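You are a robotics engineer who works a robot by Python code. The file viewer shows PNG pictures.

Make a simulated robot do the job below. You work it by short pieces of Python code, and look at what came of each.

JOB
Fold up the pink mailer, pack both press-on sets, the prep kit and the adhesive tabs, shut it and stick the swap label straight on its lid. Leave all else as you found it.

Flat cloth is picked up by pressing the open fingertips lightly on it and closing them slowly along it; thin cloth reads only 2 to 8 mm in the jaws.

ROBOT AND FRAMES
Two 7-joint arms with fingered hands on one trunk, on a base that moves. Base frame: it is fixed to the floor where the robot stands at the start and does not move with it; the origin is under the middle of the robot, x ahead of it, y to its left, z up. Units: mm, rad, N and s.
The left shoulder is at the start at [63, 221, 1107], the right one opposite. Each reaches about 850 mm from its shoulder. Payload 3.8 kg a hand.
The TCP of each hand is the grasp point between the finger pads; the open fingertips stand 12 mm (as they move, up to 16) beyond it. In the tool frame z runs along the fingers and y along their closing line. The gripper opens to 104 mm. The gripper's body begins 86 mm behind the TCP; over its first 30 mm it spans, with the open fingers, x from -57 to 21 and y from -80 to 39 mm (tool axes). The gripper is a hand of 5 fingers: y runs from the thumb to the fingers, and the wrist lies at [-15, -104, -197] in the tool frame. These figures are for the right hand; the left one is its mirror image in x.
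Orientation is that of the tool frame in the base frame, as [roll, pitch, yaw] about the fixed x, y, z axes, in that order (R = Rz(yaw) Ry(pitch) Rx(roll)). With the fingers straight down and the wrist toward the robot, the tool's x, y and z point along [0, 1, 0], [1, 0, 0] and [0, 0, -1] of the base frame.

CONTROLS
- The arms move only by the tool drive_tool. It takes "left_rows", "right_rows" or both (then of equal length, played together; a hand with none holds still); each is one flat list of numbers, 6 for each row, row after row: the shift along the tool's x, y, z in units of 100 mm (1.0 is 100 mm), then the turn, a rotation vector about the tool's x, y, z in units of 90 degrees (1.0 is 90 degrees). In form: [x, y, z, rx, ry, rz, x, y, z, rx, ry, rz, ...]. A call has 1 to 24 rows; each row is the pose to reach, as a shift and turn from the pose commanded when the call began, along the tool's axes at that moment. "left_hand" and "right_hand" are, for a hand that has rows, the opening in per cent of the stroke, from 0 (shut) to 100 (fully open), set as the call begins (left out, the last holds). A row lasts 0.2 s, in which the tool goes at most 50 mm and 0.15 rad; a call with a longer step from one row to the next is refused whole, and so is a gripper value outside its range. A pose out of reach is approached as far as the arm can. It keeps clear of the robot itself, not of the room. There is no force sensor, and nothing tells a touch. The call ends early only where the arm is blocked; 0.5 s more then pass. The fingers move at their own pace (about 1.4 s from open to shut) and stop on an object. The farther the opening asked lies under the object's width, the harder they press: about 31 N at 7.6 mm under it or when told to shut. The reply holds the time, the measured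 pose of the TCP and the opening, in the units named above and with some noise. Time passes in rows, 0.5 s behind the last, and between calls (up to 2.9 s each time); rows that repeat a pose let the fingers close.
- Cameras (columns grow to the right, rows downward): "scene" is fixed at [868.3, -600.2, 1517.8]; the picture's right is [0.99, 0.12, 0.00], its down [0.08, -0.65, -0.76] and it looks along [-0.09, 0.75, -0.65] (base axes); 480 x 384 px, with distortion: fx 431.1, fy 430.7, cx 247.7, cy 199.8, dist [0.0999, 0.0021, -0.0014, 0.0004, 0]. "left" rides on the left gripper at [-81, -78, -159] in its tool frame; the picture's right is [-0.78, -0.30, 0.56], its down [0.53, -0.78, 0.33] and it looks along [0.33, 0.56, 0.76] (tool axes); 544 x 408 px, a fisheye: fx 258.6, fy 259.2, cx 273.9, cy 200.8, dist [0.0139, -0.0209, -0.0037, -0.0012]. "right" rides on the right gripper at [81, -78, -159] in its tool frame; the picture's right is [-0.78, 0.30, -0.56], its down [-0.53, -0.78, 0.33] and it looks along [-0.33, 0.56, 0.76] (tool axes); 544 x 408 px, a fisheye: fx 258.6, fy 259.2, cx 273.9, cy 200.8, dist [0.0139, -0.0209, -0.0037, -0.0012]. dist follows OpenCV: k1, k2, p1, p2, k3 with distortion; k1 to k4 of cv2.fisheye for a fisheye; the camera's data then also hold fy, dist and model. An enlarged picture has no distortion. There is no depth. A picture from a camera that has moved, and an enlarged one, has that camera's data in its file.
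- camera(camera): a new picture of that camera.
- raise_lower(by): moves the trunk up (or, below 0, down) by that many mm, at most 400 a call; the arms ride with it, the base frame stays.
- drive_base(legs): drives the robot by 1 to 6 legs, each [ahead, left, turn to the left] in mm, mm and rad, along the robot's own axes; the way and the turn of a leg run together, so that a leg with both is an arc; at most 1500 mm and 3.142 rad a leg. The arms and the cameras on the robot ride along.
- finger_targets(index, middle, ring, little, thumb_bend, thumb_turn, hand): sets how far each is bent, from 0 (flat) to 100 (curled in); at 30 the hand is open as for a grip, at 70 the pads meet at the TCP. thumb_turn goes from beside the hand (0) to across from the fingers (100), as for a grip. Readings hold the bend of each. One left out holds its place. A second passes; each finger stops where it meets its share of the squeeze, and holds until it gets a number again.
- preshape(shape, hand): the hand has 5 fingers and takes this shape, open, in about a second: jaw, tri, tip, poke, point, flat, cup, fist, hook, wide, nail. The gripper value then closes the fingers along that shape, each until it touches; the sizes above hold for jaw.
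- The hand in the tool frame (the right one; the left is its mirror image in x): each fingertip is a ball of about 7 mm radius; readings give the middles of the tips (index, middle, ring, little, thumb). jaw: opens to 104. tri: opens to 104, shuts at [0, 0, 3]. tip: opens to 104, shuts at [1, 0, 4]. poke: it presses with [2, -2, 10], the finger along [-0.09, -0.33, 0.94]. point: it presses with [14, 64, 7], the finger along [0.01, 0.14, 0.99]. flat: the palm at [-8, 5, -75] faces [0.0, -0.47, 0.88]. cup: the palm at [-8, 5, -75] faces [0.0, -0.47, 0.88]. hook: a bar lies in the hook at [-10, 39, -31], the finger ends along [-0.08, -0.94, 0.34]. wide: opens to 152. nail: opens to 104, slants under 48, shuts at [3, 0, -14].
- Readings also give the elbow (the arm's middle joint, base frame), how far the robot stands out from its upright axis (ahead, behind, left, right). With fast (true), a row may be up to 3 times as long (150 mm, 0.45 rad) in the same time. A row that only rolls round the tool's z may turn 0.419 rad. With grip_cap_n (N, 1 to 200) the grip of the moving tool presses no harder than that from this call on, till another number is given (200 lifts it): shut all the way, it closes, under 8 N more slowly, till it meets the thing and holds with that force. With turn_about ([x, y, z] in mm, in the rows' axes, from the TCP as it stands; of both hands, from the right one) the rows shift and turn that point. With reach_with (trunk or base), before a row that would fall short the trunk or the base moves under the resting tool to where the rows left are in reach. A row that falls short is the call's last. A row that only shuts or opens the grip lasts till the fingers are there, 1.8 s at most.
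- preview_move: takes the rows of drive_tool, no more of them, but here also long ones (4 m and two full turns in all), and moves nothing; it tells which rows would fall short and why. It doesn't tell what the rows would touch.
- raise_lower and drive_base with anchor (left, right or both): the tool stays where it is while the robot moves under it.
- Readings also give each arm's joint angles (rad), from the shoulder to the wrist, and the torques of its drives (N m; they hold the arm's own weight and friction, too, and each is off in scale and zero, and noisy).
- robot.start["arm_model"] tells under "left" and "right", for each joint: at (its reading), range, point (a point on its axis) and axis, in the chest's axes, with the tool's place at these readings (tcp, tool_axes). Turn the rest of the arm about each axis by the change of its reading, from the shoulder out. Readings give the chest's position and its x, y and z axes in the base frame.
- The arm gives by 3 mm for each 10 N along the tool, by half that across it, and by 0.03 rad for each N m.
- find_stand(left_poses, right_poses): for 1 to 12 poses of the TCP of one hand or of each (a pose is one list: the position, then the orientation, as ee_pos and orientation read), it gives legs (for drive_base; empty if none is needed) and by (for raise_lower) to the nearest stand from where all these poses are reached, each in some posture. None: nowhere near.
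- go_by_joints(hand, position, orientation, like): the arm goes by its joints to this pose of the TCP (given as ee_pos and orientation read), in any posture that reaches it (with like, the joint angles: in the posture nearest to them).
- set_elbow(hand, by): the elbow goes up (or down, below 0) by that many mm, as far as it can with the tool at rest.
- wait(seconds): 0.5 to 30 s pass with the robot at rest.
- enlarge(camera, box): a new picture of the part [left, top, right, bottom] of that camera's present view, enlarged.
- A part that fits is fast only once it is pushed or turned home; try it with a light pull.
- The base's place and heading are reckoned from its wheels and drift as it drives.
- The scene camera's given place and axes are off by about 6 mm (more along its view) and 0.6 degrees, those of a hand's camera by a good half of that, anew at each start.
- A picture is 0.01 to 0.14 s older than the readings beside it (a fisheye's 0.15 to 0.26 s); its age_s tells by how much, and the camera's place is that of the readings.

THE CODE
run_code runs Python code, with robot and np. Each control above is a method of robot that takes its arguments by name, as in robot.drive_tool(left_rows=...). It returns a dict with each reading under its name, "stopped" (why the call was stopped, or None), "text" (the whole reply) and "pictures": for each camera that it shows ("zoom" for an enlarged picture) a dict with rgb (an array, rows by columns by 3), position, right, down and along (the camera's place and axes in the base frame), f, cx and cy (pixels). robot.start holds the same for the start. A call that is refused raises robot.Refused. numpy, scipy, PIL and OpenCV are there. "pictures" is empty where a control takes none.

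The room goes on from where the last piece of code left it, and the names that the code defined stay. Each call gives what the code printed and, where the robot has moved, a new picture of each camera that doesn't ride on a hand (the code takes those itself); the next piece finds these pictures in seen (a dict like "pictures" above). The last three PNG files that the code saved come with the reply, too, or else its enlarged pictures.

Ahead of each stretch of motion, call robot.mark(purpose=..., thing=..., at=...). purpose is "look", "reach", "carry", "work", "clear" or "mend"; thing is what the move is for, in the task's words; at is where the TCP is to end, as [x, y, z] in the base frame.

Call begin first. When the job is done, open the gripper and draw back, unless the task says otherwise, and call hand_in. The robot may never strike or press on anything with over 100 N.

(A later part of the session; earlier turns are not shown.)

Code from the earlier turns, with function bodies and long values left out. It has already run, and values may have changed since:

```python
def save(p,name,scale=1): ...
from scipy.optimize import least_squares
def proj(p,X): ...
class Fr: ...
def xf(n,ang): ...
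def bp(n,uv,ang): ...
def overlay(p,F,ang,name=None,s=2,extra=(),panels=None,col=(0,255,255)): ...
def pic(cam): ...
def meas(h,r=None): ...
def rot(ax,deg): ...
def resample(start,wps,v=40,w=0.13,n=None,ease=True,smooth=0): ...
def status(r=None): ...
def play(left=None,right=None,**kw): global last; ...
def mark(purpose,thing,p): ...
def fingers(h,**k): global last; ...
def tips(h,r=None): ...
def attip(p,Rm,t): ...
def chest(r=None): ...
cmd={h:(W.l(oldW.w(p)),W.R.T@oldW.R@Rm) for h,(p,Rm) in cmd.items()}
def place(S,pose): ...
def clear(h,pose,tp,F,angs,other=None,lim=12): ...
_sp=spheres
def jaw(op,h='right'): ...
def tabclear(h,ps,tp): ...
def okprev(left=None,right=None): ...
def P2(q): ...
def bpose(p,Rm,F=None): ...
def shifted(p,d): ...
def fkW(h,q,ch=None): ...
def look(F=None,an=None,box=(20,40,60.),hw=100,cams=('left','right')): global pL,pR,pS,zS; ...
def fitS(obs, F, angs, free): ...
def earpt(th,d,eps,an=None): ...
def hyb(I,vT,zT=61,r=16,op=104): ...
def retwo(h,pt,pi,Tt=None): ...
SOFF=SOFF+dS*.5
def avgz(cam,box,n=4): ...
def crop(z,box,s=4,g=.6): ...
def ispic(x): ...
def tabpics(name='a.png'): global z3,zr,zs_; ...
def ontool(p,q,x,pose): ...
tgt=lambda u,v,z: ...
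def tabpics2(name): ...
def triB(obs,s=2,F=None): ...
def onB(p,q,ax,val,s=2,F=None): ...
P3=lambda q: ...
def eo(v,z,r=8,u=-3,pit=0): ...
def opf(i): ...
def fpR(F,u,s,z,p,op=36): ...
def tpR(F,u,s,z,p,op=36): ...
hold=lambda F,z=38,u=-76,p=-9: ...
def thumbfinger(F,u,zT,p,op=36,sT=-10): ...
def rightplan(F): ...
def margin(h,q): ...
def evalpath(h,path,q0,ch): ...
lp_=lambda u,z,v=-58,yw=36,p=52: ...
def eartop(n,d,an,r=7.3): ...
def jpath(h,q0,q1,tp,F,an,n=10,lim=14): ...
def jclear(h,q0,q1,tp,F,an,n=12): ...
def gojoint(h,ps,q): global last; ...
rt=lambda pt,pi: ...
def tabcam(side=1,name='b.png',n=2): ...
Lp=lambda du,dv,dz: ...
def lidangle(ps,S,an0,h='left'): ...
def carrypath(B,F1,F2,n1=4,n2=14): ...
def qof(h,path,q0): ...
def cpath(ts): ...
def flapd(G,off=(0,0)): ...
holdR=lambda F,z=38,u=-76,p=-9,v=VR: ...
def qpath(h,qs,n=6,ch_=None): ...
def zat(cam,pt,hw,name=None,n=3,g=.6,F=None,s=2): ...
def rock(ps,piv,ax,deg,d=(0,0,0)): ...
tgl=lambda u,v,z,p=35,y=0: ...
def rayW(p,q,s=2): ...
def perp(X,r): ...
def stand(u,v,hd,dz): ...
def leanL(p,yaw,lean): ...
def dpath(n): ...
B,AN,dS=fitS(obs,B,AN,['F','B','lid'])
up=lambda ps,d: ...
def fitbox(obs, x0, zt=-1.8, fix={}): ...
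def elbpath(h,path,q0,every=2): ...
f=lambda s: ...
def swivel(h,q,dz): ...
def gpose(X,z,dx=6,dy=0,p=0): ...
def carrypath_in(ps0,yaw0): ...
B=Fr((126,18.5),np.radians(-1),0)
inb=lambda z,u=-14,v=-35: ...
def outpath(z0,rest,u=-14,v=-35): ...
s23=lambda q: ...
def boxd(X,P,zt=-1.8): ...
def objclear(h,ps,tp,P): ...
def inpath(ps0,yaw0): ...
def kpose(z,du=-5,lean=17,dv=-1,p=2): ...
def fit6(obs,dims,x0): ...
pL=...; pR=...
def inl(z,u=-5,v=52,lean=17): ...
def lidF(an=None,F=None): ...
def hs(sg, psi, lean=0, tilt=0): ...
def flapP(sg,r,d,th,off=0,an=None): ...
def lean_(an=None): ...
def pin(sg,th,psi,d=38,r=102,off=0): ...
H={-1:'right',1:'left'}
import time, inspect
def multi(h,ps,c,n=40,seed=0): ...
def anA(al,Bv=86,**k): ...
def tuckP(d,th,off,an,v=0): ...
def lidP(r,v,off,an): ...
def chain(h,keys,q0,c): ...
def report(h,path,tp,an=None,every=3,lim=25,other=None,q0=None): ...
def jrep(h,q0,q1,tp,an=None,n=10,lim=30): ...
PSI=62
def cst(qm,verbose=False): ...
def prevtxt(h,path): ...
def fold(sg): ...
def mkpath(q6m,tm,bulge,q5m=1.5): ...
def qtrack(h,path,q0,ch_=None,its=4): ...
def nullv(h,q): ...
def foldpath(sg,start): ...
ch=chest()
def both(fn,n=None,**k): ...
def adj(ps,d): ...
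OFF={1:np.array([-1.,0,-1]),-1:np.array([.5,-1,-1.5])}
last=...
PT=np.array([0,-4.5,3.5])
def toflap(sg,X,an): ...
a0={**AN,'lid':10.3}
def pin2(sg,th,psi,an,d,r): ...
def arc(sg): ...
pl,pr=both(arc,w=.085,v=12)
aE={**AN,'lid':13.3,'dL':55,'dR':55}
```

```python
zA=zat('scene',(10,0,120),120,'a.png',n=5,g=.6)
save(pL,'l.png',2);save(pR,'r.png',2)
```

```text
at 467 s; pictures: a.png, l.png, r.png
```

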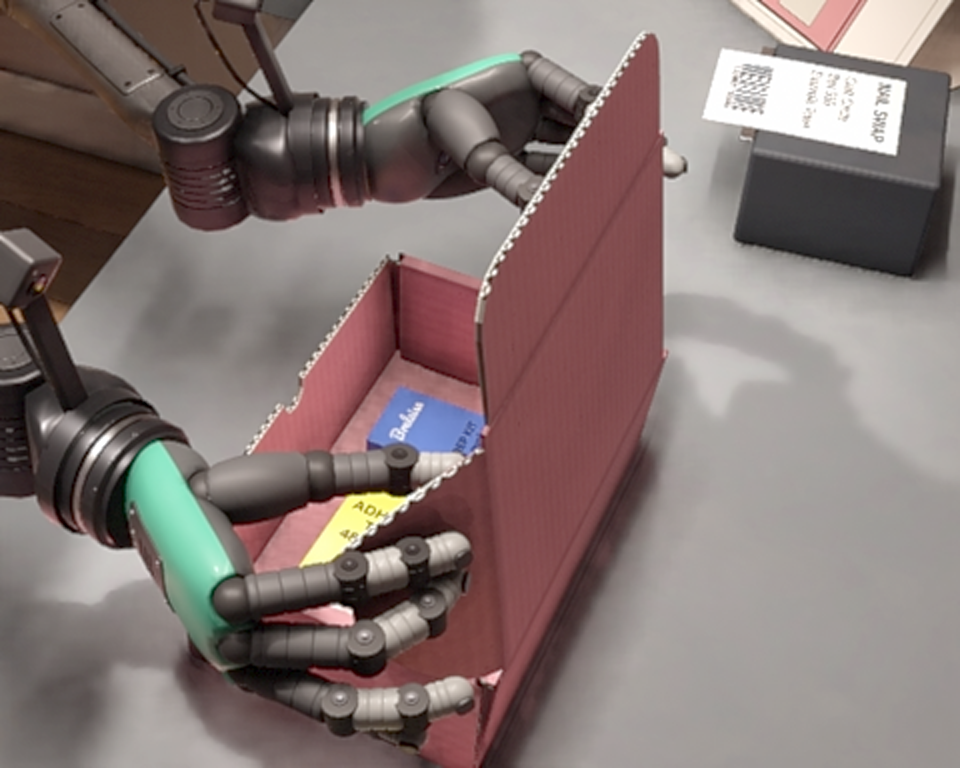

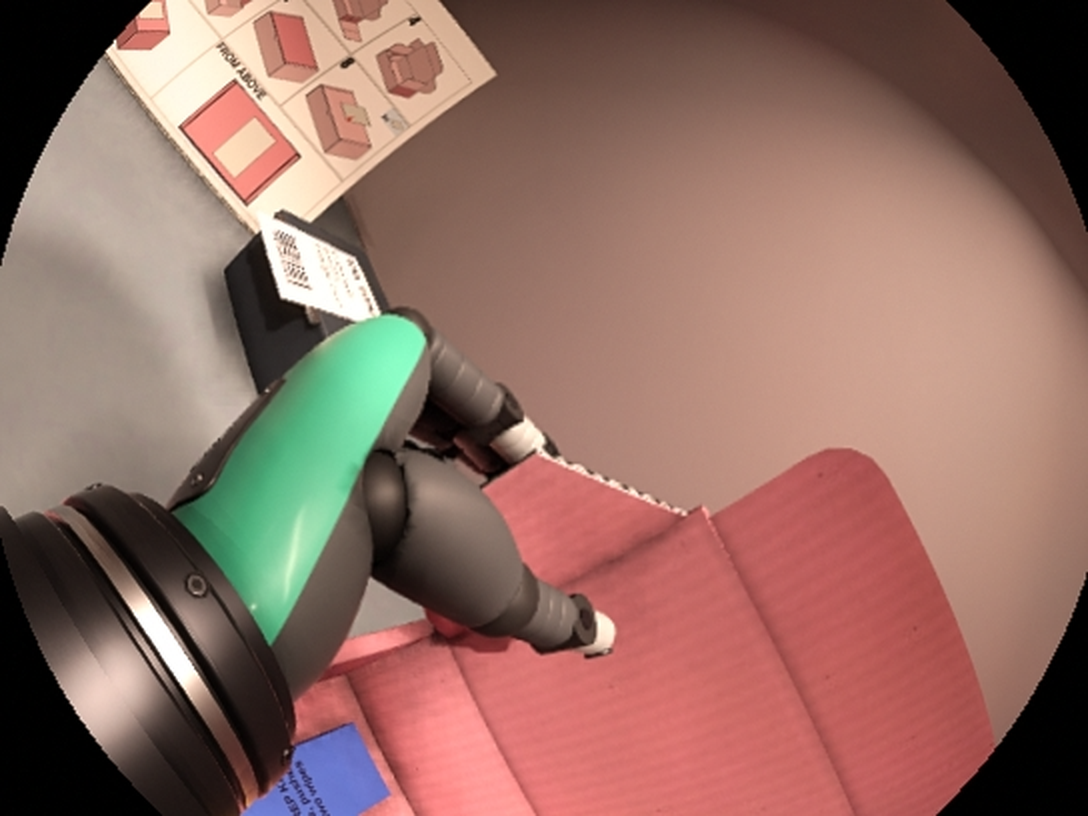

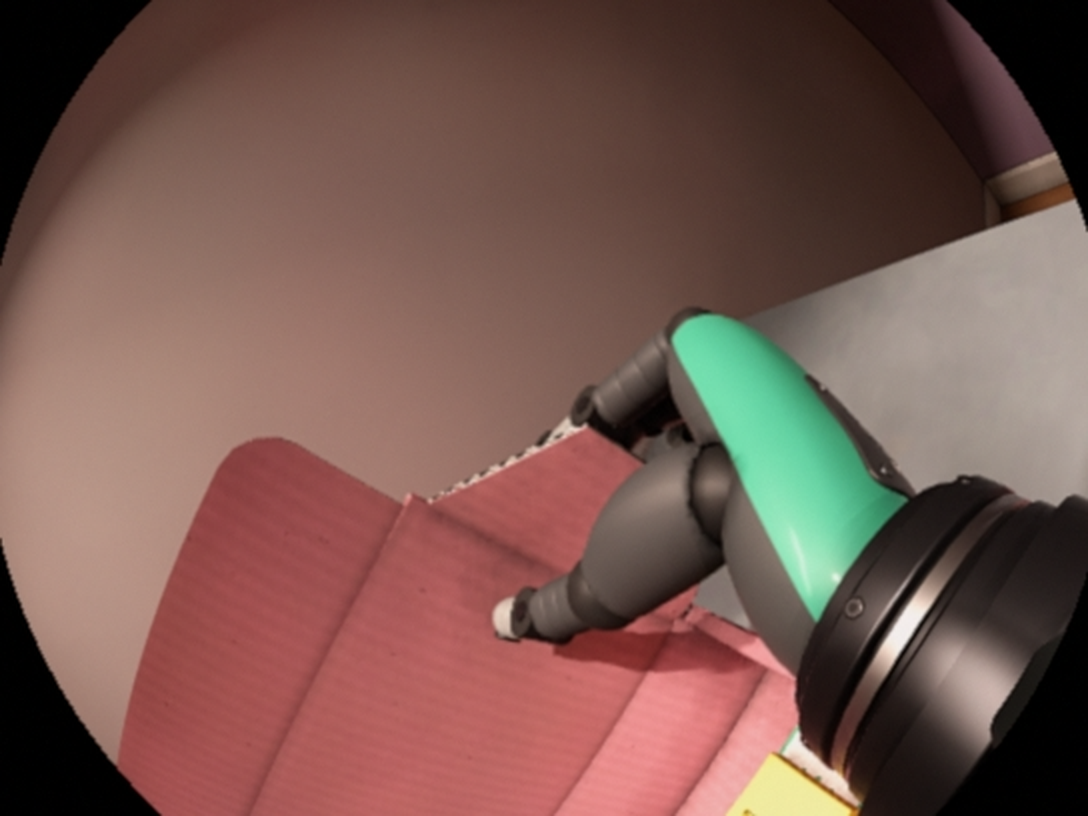

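```python
obs=[(zA,'F',(-147.5,115.7),P2((392,257))),(zA,'iL',(-68.4,270),P2((400,352))),(zA,'B',(148.3,115.5),P2((668,353))),(zA,'B',(148.3,-115.5),P2((481,681))),
(zA,'lid',(292.3,108),P2((664,134))),(zA,'lid',(292.3,-108),P2((484,428))),(zA,'dR',(262.9,-171.1),P2((350,548))),(zA,'lid',(285.1,-108),P2((482,450))),(zA,'F',(-147.5,0),P2((292,392))),
(pL,'lid',(292.3,108),P2((704,508))),(pL,'lid',(285.1,108),P2((690,513))),(pL,'dL',(262.9,171.1),P2((537,452))),
(pR,'lid',(292.3,-108),P2((411,494))),(pR,'lid',(285.1,-108),P2((428,503))),(pR,'dR',(262.9,-171.1),P2((588,427))),(pR,'B',(148.3,-115.5),P2((696,605)))]
G,a_,dS=fitS(obs,B,aE,['B','lid','dL','dR'])
overlay(zA,G,a_,'a.png');overlay(pL,G,a_,'l.png');overlay(pR,G,a_,'r.png')
for h in ('left','right'): print(h,clear(h,meas(h),last[h+'_fingertips'],G,a_,lim=20))
```

```text
pose [102.2  22.3] -6.5 dS [-9.7  2.7  1.8] {'B': 84.9, 'lid': 11.9, 'dL': 50.4, 'dR': 37.2} res [1.3 1.6 2.2 3.7 1.1 3.3 3.  0.4 2.1 2.1 2.9 1.2 1.2 1.1 2.2 5.5]
left dL/index:1 dL/middle:2
right dR/index:1 dR/middle:9 lid/thumb:11 lid/index:17 lid/middle:18 dR/ring:20
at 467 s; pictures: a.png, l.png, r.png
```

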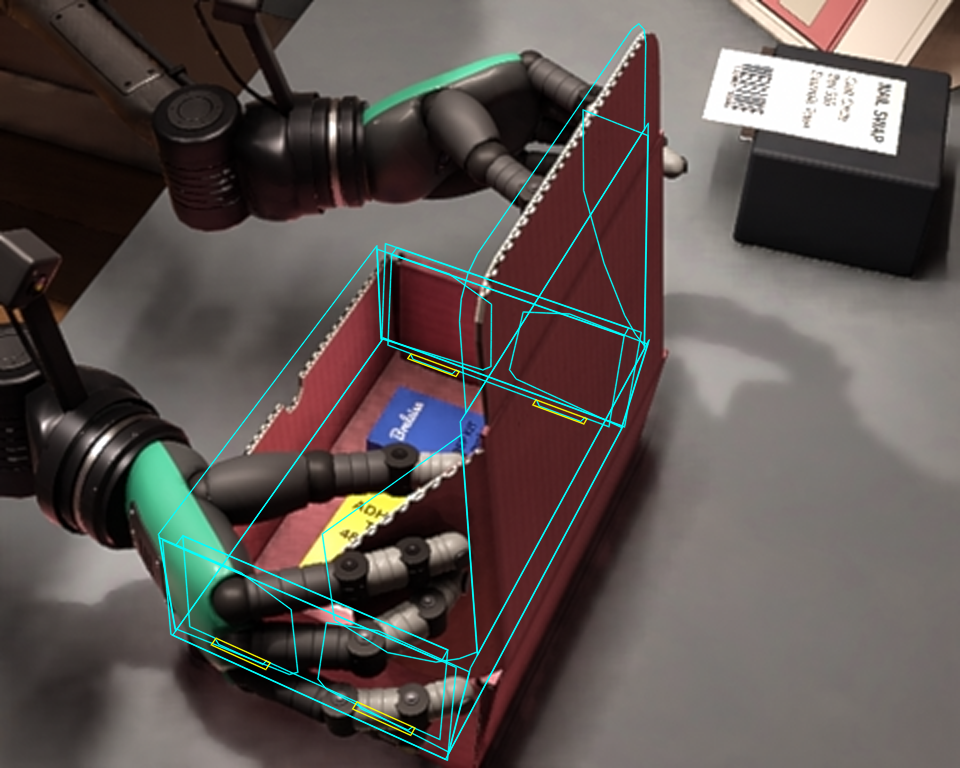

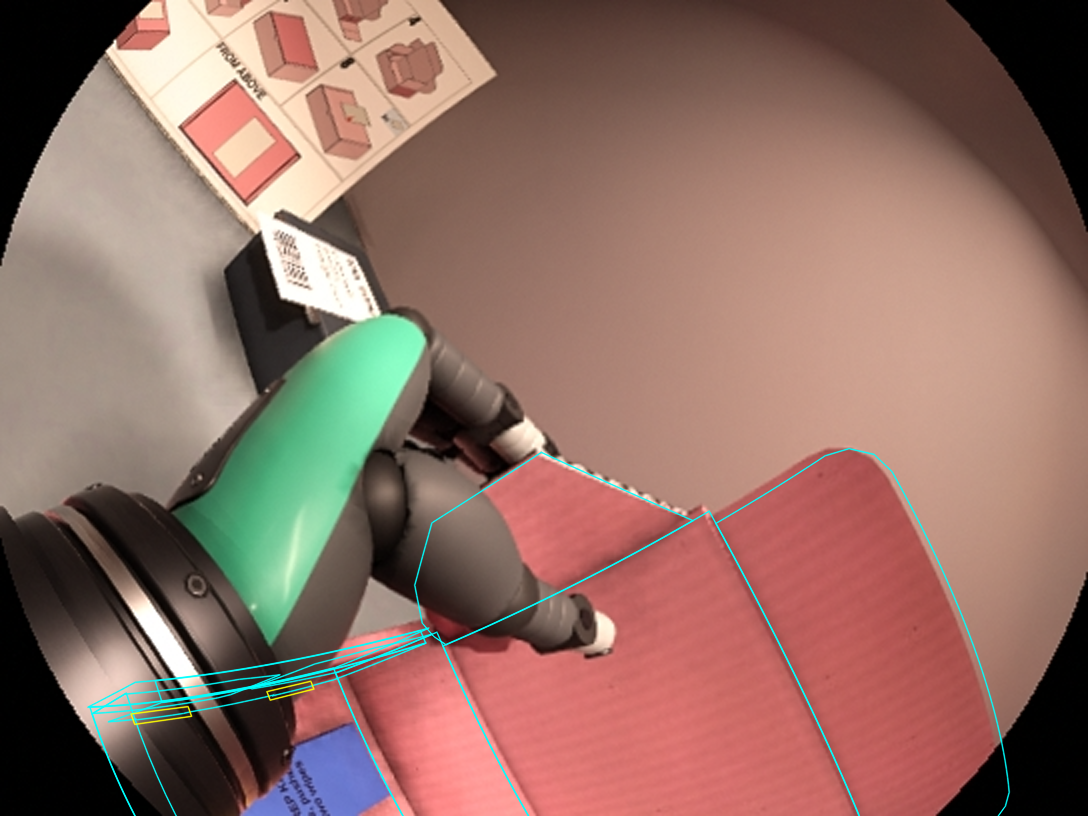

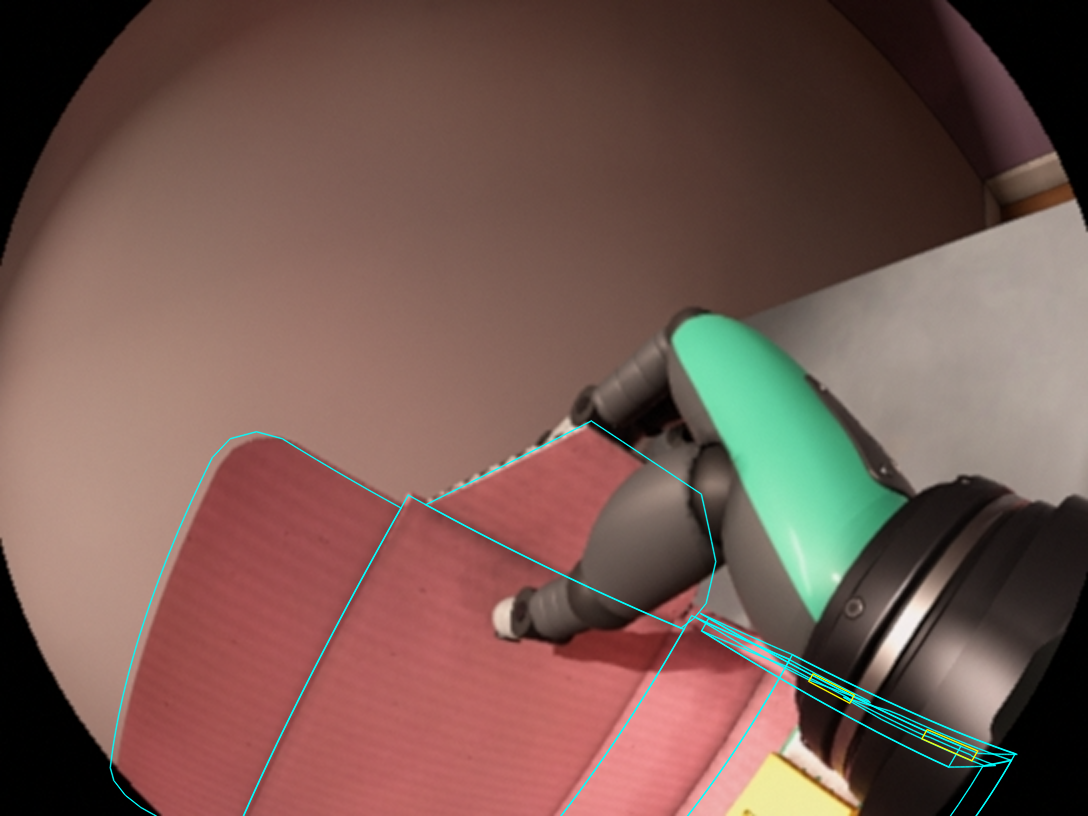

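```python
B=G;AN={**AN,**a_}
def flapco(sg,X,an):
    n='dL' if sg>0 else 'dR';Rm,t=xf(n,an);l=(B.l(X)-t)@Rm;return np.c_[l[:,0]-148.3,sg*l[:,1]-108,l[:,2]].round(1)
for sg in (-1,1): print(H[sg],flapco(sg,tips(H[sg]),AN).tolist(),B.l(tips(H[sg])).round().tolist())
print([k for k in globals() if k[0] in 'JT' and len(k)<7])
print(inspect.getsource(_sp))
print(robot.start.keys())
```

```text
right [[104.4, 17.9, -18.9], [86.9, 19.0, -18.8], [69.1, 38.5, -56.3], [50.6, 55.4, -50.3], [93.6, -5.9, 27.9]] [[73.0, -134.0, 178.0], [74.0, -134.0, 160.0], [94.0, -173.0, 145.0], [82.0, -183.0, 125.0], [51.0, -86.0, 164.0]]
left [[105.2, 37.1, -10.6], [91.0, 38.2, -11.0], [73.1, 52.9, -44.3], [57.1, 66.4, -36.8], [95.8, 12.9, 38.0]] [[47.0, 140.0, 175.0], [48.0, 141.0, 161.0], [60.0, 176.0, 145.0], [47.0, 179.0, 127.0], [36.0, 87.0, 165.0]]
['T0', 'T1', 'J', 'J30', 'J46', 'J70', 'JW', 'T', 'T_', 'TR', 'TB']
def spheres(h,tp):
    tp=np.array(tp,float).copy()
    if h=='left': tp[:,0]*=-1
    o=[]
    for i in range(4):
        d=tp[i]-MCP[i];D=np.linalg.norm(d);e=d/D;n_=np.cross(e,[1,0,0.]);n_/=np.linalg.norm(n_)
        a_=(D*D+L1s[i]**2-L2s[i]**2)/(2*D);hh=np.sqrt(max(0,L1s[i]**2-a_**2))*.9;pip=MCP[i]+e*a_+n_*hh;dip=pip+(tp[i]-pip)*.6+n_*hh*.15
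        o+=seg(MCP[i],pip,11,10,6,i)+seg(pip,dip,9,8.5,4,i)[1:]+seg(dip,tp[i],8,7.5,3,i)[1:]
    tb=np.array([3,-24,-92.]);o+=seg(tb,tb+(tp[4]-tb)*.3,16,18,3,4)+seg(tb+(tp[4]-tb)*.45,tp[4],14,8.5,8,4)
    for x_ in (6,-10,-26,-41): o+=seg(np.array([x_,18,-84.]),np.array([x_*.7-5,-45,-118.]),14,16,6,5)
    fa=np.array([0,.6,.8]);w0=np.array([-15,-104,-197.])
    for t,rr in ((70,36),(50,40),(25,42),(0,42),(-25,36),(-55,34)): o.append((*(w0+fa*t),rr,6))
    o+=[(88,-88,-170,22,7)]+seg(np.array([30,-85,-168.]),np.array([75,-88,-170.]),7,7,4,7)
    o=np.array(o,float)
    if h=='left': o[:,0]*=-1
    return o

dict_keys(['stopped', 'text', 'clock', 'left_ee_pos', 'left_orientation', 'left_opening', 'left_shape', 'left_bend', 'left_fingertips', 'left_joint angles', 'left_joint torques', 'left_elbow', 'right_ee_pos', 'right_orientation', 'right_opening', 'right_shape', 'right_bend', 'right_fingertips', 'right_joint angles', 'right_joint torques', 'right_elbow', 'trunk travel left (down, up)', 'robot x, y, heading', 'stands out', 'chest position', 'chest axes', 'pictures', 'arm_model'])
at 467 s; pictures: none, as the robot has not moved
```

```python
TP={h:np.array(last[h+'_fingertips']) for h in ('left','right')}
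LEAN=7
def ftip(sg,th,d,psi,lean,an,r=104,off=8.8,F=None,dz=0):
    return adj(bpose(*attip(flapP(sg,r,d,th,off,an),hs(sg,psi,lean),TP[H[sg]][0]),F),[0,0,dz])
CO={1:np.array([1.1,.2,-2.]),-1:np.array([.6,.1,-2.])}
keys=[(42,45,40,5),(52,43.7,43,3),(63,42.2,45,1),(74,40.8,45,-1),(85,39.3,45,-3),(95,38,45,-5)]
def ph2(sg): return [adj(ftip(sg,th,d,psi,le,AN),CO[sg]) for th,d,psi,le in keys]
p1l,p1r=both(lambda sg:ph2(sg)[:1],w=.12,v=12)
p2l=resample(p1l[-1],ph2(1)[1:],n=8);p2r=resample(p1r[-1],ph2(-1)[1:],n=8)
pl=p1l+p2l;pr=p1r+p2r
for h,p,sg in (('left',pl,1),('right',pr,-1)):
    Q=qtrack(h,p,last[h+'_joint angles'])
    for i in range(0,len(p),2):
        X=place(np.c_[TP[h],np.zeros(5)],p[i]);r,d,th=toflap(sg,X[0],AN);th+=np.degrees(np.arcsin(8.8/d));n='dL' if sg>0 else 'dR'
        print(h,i,round(d),round(th),clear(h,p[i],TP[h],B,{**AN,n:max(th,37)},other=('right',pr[i],TP['right']) if sg>0 else None,lim=14),Q[i].round(2) if i%6==0 else '')
print(len(pl))
```

```text
left 0 40 46 dL/index:0 dL/middle:0 [ 0.02  0.21 -0.59  1.72  1.58  0.83  0.13]
left 2 43 43 dL/index:0 dL/middle:0 
left 4 46 41 dL/index:0 dL/middle:0 
left 6 44 49 dL/index:0 dL/middle:0 [ 0.03  0.55 -0.56  1.83  1.71  0.41  0.3 ]
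left 8 43 61 dL/index:0 dL/middle:0 
left 10 40 80 dL/index:0 dL/middle:0 
left 12 38 95 dL/index:-1 dL/middle:1 [ 0.1   0.64 -0.68  1.95  2.25  0.49 -0.12]
right 0 27 19 dR/index:1 dR/middle:8 [-0.13  0.22 -0.39  1.82  1.53  0.74  0.16]
right 2 36 35 dR/index:1 dR/middle:1 
right 4 46 42 dR/index:0 dR/middle:0 
right 6 44 49 dR/index:0 dR/middle:0 [-0.25  0.46 -0.32  1.97  1.65  0.5   0.22]
right 8 43 62 dR/index:0 dR/middle:0 
right 10 40 81 dR/index:0 dR/middle:0 
right 12 39 95 dR/index:-1 dR/middle:1 [-0.24  0.49 -0.38  2.08  2.11  0.54 -0.19]
13
at 467 s; pictures: none, as the robot has not moved
```

```python
if okprev(pl,pr):
    mark('work','pink mailer dust flaps',pr[-1][0]);play(pl,pr)
    status();print(last['left_fingertips'],last['right_fingertips']);aE={**AN,'dL':95,'dR':95}
    SOFF0=np.array(SOFF,float).copy();SOFF=SOFF0+np.array([-7,3,1.])
    look(an=aE,hw=110,box=(10,0,110))
```

```text
left pos [140.5 129.7 170.4] err [-1.2 -1.3  3. ] roterr [ 0.1 -0.4 -0.1] open 38.5 q [ 0.09  0.65 -0.67  1.96  2.24  0.49 -0.11]
right pos [117.1 -92.6 166.8] err [0.9 1.5 2.8] roterr [ 0.  -0.1 -0. ] open 37.8 q [-0.24  0.49 -0.38  2.08  2.11  0.55 -0.19]
t 470.5 stopped None
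[[-3.4, 3.5, 2.8], [11.1, 4.3, 1.5], [28.7, 49.6, 2.2], [44.5, 48.3, -14.3], [5.3, -50.0, 3.1]] [[6.7, 2.4, 3.5], [-10.8, 3.1, 2.4], [-27.9, 45.6, 2.9], [-45.5, 47.6, -14.5], [-4.8, -49.9, 2.3]]
at 470 s; pictures: scene, s.png, l.png, r.png
```

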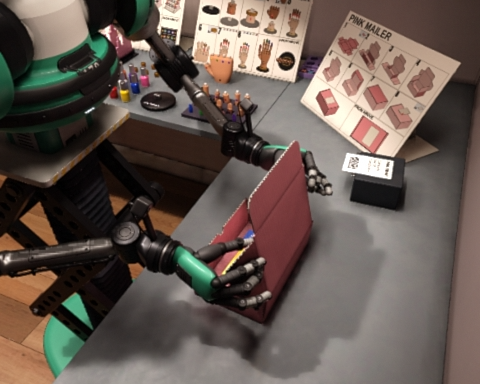

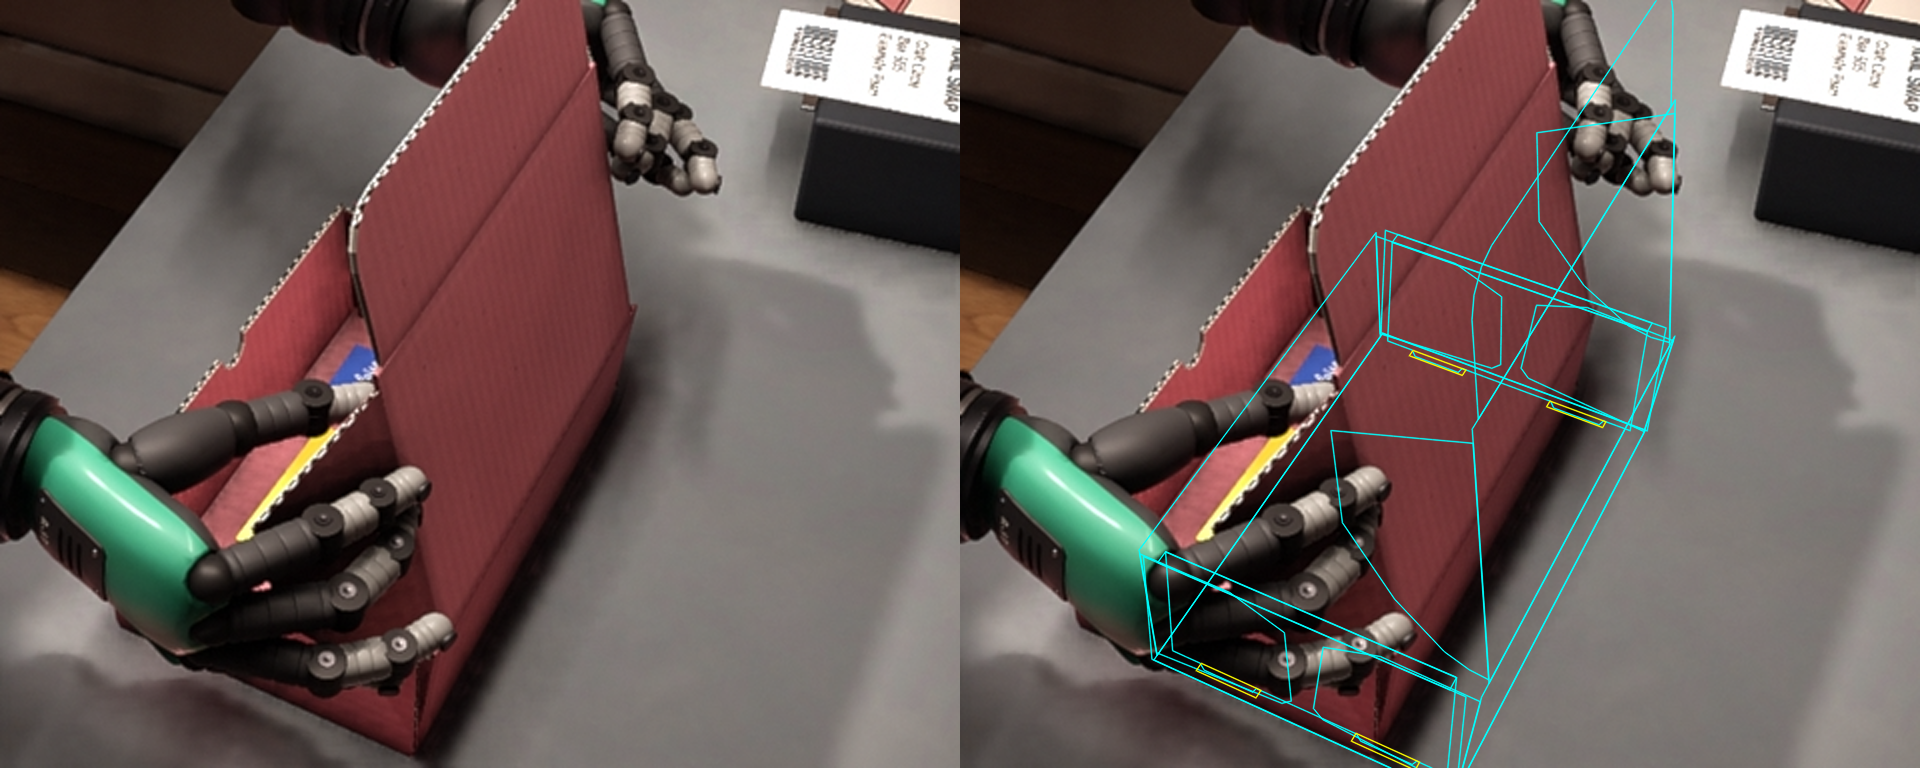

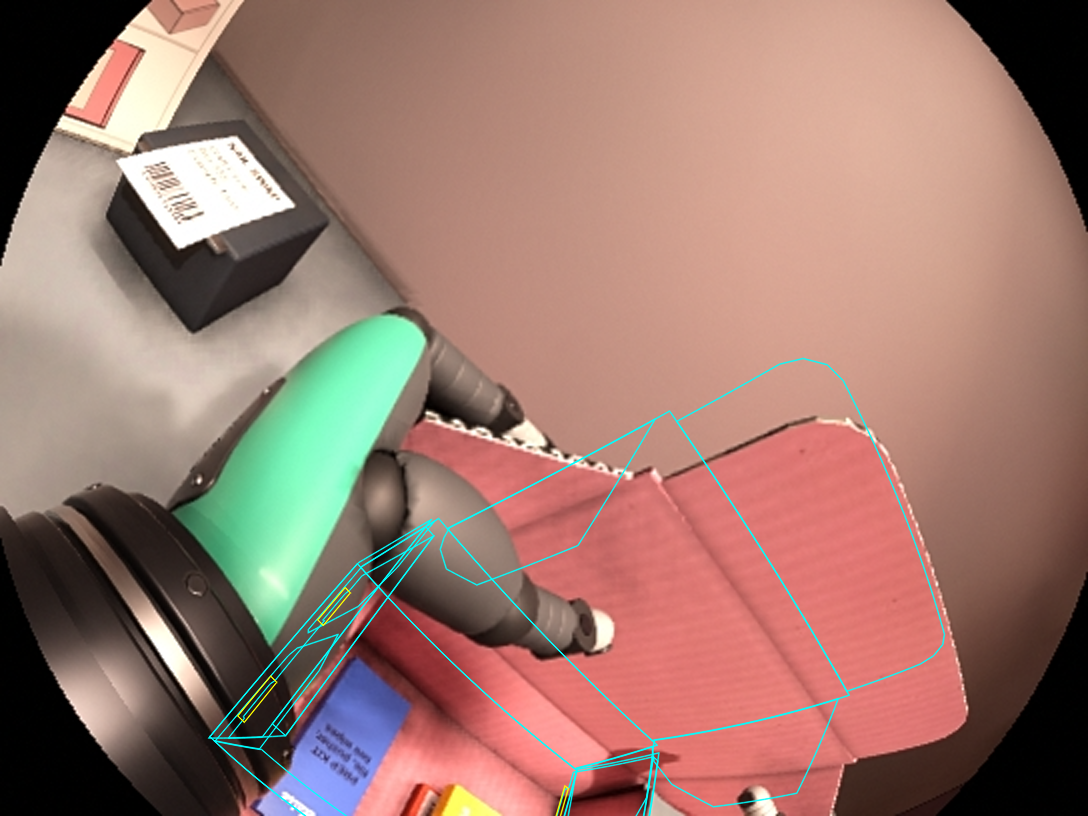

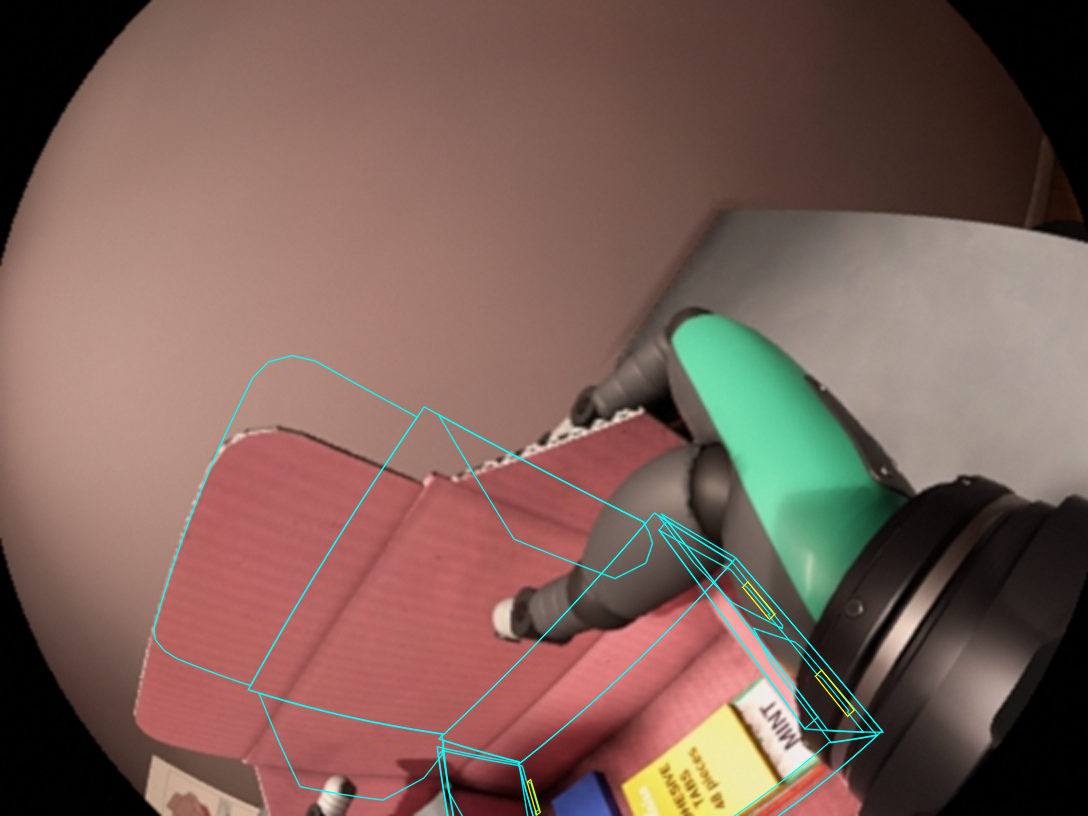

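```python
zA=zat('scene',(-20,0,120),120,'a.png',n=5,g=.6)
pL=pic('left');pR=pic('right');save(pL,'l.png',2);save(pR,'r.png',2)
```

```text
at 470 s; pictures: a.png, l.png, r.png
```

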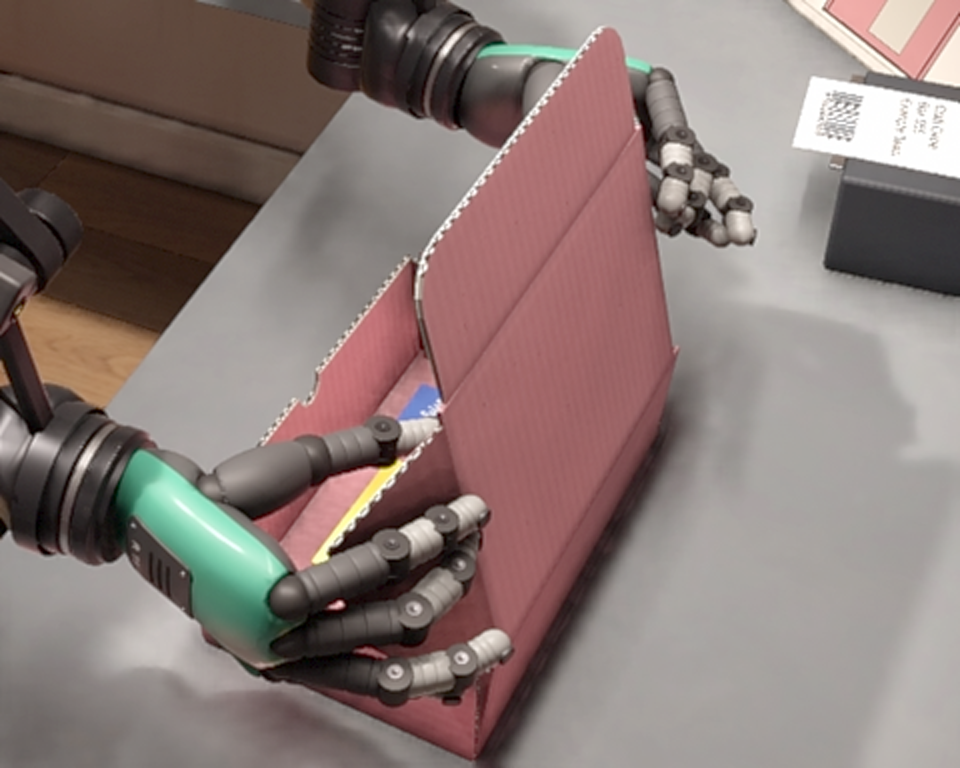

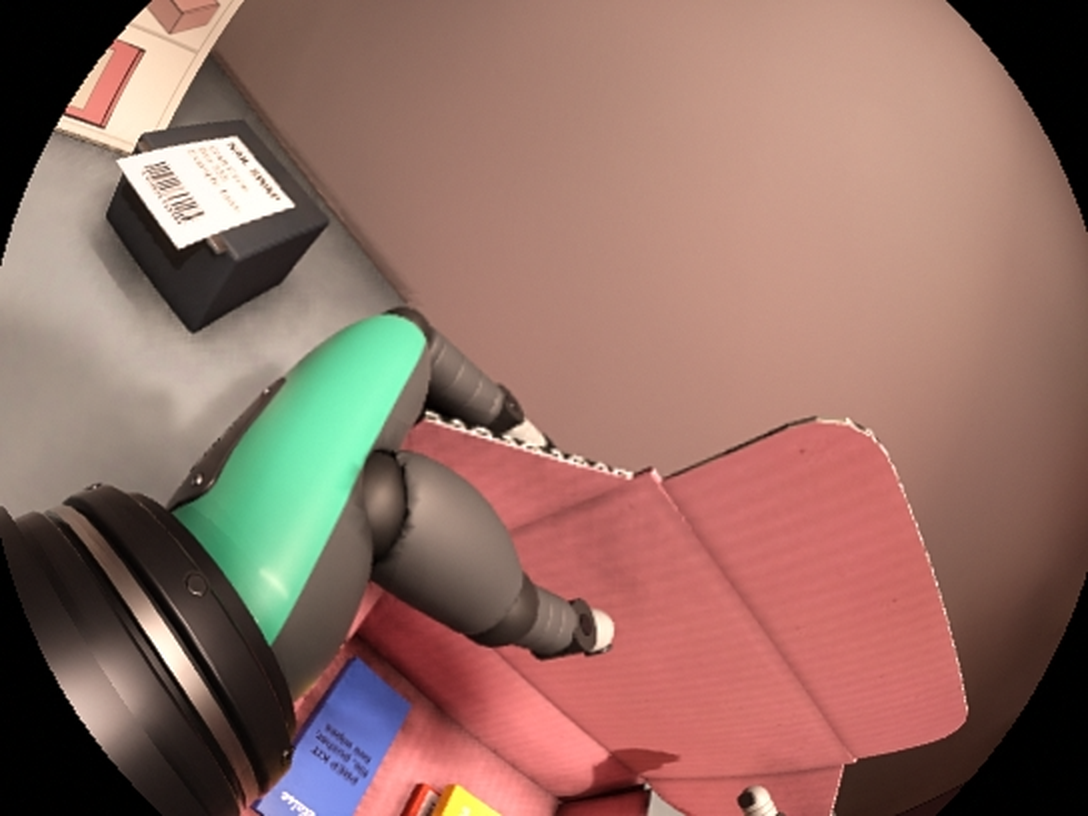

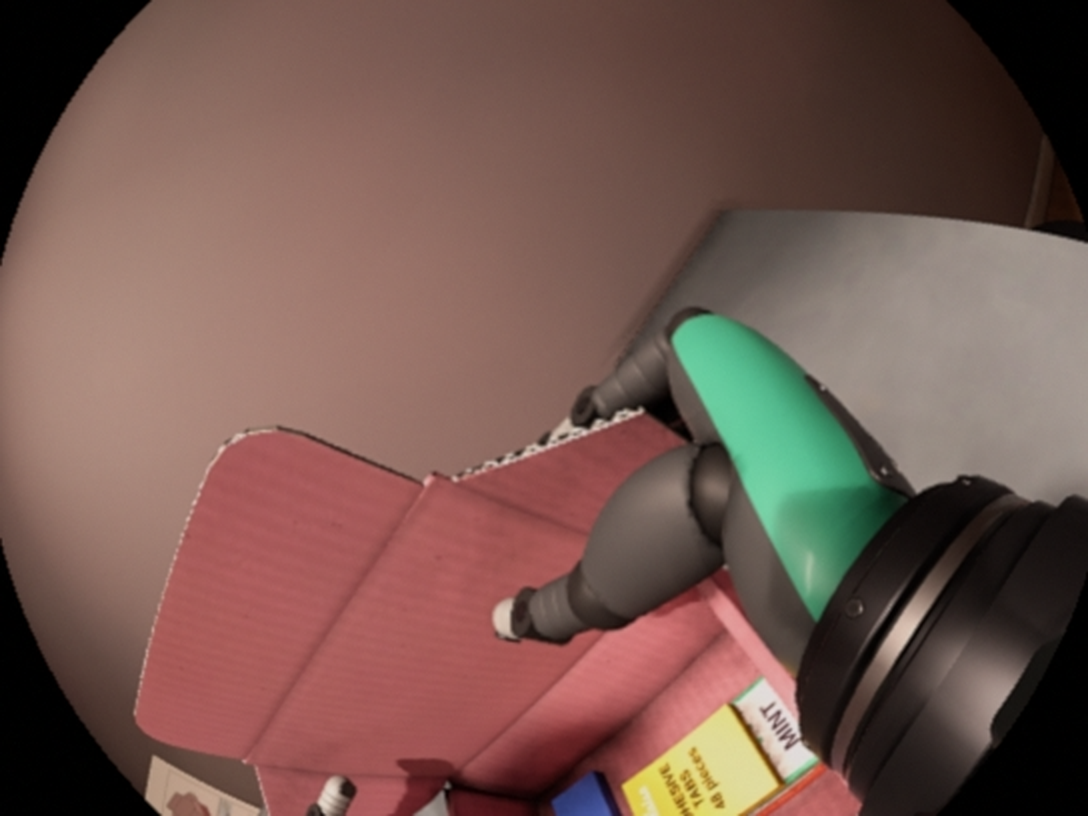

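```python
def fitT(obs,F,angs,free,tilt=True):
    x=np.r_[F.o[:2],F.a,0,0,0,0,[angs.get(k,0) for k in free]]
    def un(x):
        a=dict(angs);a.update({k:float(v) for k,v in zip(free,x[7:])});return Fr(x[:2],x[2],0),a
    def rf(x):
        G,a=un(x);o=[];pv=np.array([-75.,0,-1.8]);Rt=rot('y',-x[6])
        for p,n,uv,q in obs:
            if p['cam']=='scene': p=shifted(p,x[3:6])
            X=G.w((bp(n,uv,a)-pv)@Rt.T+pv);o+=list((proj(p,X)[0]-q)*np.linalg.norm(X-p['position'])/p['f'])
        return np.r_[o,x[3:6]*[.25,.25,.6],x[6]*(0.01 if tilt else 100)]
    so=least_squares(rf,x,x_scale=np.r_[1,1,.005,1,1,1,1,np.ones(len(free))]);G,a=un(so.x)
    print('pose',G.o[:2].round(1),round(np.degrees(G.a),1),'tilt',so.x[6].round(1),'dS',so.x[3:6].round(1),{k:round(a[k],1) for k in free},'res',np.linalg.norm(so.fun[:-4].reshape(-1,2),axis=1).round(1));return G,a
obs=[(zA,'F',(-147.5,115.7),P2((409,258))),(zA,'B',(148.3,115.5),P2((679,347))),(zA,'base',(74.5,-118.5),P2((472,758))),
(zA,'lid',(292.3,108),P2((640,126))),(zA,'lid',(292.3,-108),P2((444,412))),(zA,'F',(-147.5,0),P2((306,386))),
(pL,'lid',(292.3,108),P2((653,469))),(pL,'lid',(285.1,108),P2((633,476))),(pL,'dL',(262.9,171.1),P2((424,417))),(pL,'lid',(292.3,-108),P2((856,762))),(pL,'B',(148.3,-115.5),P2((647,784))),(pL,'base',(74.5,-111),P2((558,800))),
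(pR,'lid',(292.3,-108),P2((433,474))),(pR,'lid',(285.1,-108),P2((454,480))),(pR,'dR',(262.9,-171.1),P2((644,411))),(pR,'B',(148.3,115.5),P2((446,783))),(pR,'lid',(292.3,108),P2((243,761))),(pR,'base',(74.5,111),P2((541,797)))]
G,a_=fitT(obs,B,AN,['B','lid','dL','dR'])
G2,a2=fitT(obs,B,AN,['B','lid','dL','dR'],tilt=False)
for h in ('left','right'): print(h,clear(h,meas(h),last[h+'_fingertips'],G2,a2,lim=25))
overlay(zA,G2,a2,'a.png');overlay(pR,G2,a2,'r.png')
```

```text
pose [66.2 27.4] -5.9 tilt -0.6 dS [ 5.  -0.7 -1.3] {'B': 85.5, 'lid': 17.5, 'dL': 28.0, 'dR': 26.1} res [1.7 1.9 0.6 0.8 1.3 1.8 1.5 1.6 2.  2.1 0.5 1.1 1.  0.5 0.3 0.8 0.6 5.4]
pose [65.5 27.5] -5.9 tilt -0.0 dS [ 4.1 -0.4 -0.7] {'B': 84.2, 'lid': 18.7, 'dL': 28.3, 'dR': 26.4} res [1.1 0.7 0.3 0.5 1.2 1.2 1.4 1.8 2.2 0.8 1.9 1.7 0.7 1.3 0.  2.2 1.8 6.6]
left dL/middle:-3 lid/middle:-3 dL/little:0 lid/index:0 dL/index:1 dL/ring:4 dL/palm:5 lid/thumb:21
right dR/middle:-3 lid/middle:-1 dR/index:0 lid/index:1 dR/little:5 dR/ring:6 dR/palm:10 lid/thumb:22
at 470 s; pictures: a.png, r.png
```

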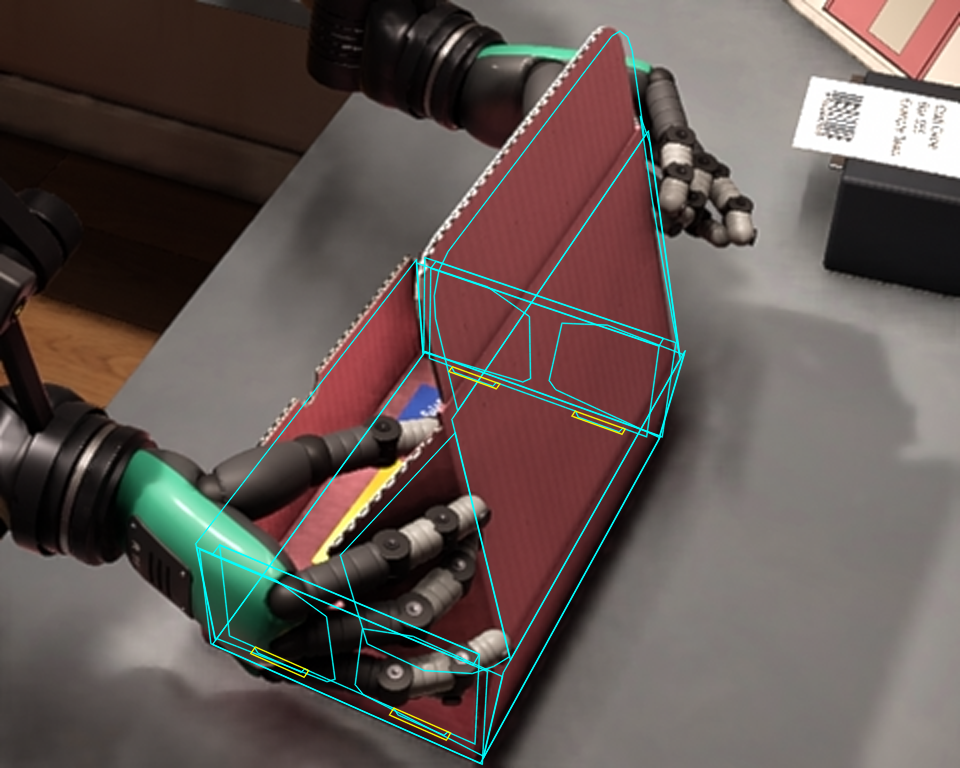

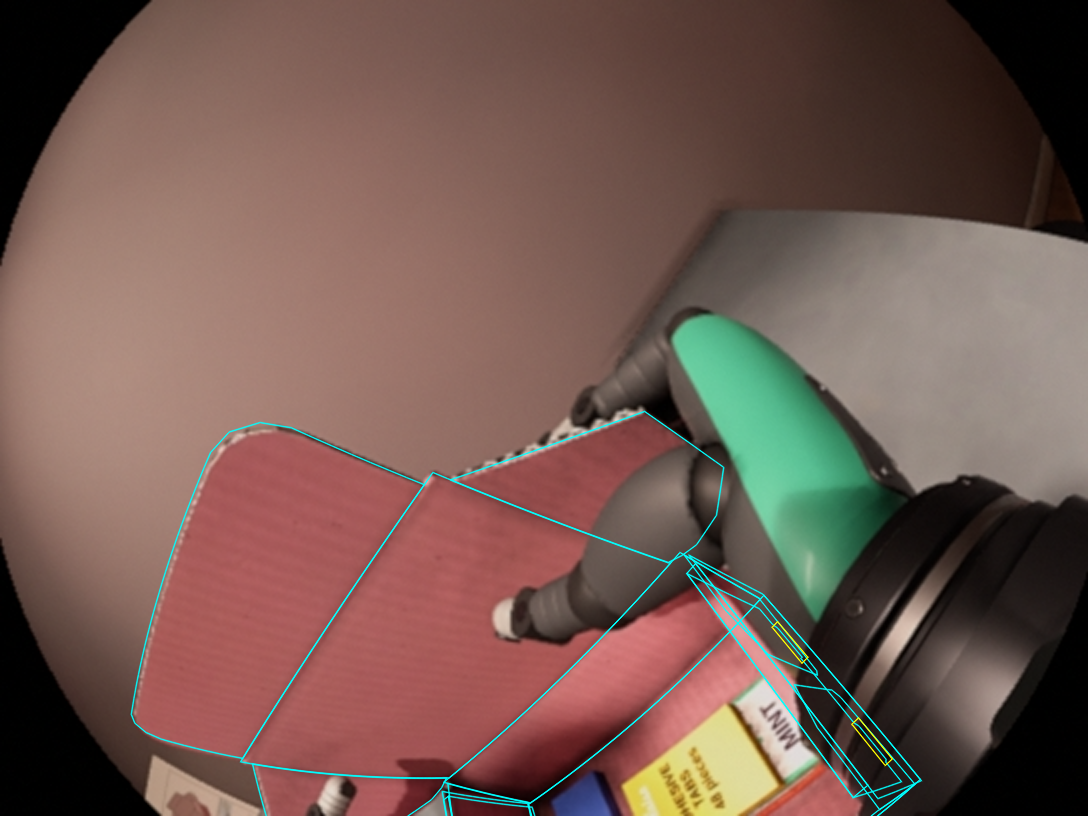

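```python
B=G2;AN={**AN,**a2};SOFF=SOFF+np.array([3,0,-.5]);ch=chest()
print(B.o,np.degrees(B.a))
PT0=np.array([0,-.5,3.5])
def tpin(sg,th,roll,an,psi=80,d=46,v=84,pt=PT0):
    return bpose(*attip(tuckP(d,th,0,an,sg*v),hs(sg,psi,lean_(an)+roll),pt))
aU={**AN,'lid':15}
def up1(sg,psi=80):
    p,Rm=cmd[H[sg]]
    return [bpose(*attip(lidP(118,sg*122,-4,aU),hs(sg,52,2),PT0)),bpose(*attip(lidP(160,sg*118,-3,aU),hs(sg,62,7),PT0)),tpin(sg,0,0,aU,psi,v=112)]
pl,pr=both(up1,v=22,w=.12,smooth=1)
for h,p,sg in (('left',pl,1),('right',pr,-1)):
    q=report(h,p,jaw(76,h),aU,every=2,lim=12)
    for psi in (80,):
        P=resample(p[-1],[tpin(sg,0,0,aU,psi)]+[tpin(sg,max(0,r_-20),r_,aU,psi) for r_ in (20,40,60,80,100)],w=.13)
        Q=qtrack(h,P,q)
        for i in range(2,len(P),3): print('   ',i,Q[i].round(2),fkW(h,Q[i],ch)[1][[3,5]].round().tolist())
        print(Q[-1].round(2),clear(h,P[-1],jaw(4,h),B,{**aU,'T':80},lim=15),tabclear(h,P[-1],jaw(4,h)))
```

```text
[65.51252478 27.47351356  0.        ] -5.896563746762637
0 [ 62. 117. 177.] [ 0.06  0.66 -0.62  1.96  2.16  0.41 -0.03] el [-320.  436.  204.] dL/little:9 tab 122
2 [ 55. 123. 213.] [-0.09  0.42 -0.26  1.95  1.68 -0.11  0.23] el [-357.  382.  173.]  tab 146
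4 [ 53. 119. 245.] [-0.01  0.4  -0.16  1.91  1.83 -0.43  0.12] el [-334.  380.  173.]  tab 172
6 [ 52. 116. 261.] [ 0.1   0.44 -0.15  1.83  1.92 -0.62  0.1 ] el [-305.  390.  180.]  tab 189
    2 [ 0.1   0.24 -0.12  1.75  2.02 -0.73 -0.28] [[-302.0, 336.0, 162.0], [24.0, 297.0, 196.0]]
    5 [ 0.16  0.06 -0.    1.54  2.19 -1.06 -0.78] [[-285.0, 288.0, 158.0], [44.0, 295.0, 154.0]]
    8 [ 0.27 -0.01  0.05  1.3   2.29 -1.4  -1.16] [[-252.0, 271.0, 166.0], [74.0, 292.0, 119.0]]
    11 [ 0.45 -0.02  0.07  0.99  2.33 -1.75 -1.51] [[-203.0, 269.0, 187.0], [113.0, 288.0, 97.0]]
    14 [ 0.73  0.    0.02  0.53  2.27 -2.11 -1.94] [[-138.0, 274.0, 235.0], [158.0, 283.0, 91.0]]
[ 0.81  0.01 -0.    0.38  2.23 -2.19 -2.06] dL/thumb:-4 T/index:-2 T/thumb:1 T/middle:4 dL/palm:7 T/ring:9 T/little:14 (57, 158)
0 [  61. -120.  175.] [-0.27  0.52 -0.34  2.1   2.05  0.48 -0.12] el [-390. -310.  190.] dR/little:10 tab 119
2 [  56. -123.  212.] [-0.31  0.53 -0.19  2.11  1.74  0.17  0.19] el [-399. -315.  195.]  tab 145
4 [  53. -119.  244.] [-0.28  0.37  0.02  2.1   1.75 -0.29  0.14] el [-395. -280.  177.]  tab 171
6 [  52. -116.  261.] [-0.18  0.43  0.05  2.04  1.86 -0.49  0.13] el [-368. -297.  180.]  tab 189
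    2 [-0.13  0.21  0.06  1.95  1.97 -0.63 -0.29] [[-358.0, -234.0, 158.0], [-31.0, -228.0, 196.0]]
    5 [-0.04  0.02  0.16  1.76  2.17 -0.98 -0.81] [[-336.0, -182.0, 151.0], [-10.0, -230.0, 154.0]]
    8 [ 0.07 -0.03  0.22  1.54  2.28 -1.32 -1.18] [[-302.0, -168.0, 153.0], [19.0, -233.0, 119.0]]
    11 [ 0.23 -0.02  0.23  1.3   2.33 -1.65 -1.5 ] [[-258.0, -173.0, 162.0], [59.0, -237.0, 97.0]]
    14 [ 0.41  0.03  0.21  1.03  2.3  -1.95 -1.83] [[-209.0, -185.0, 181.0], [103.0, -242.0, 91.0]]
[ 0.44  0.04  0.2   0.98  2.28 -2.01 -1.9 ] T/index:-2 dR/thumb:-2 T/thumb:1 T/middle:4 dR/palm:6 T/ring:9 T/little:14 (57, 542)
at 470 s; pictures: none, as the robot has not moved
```

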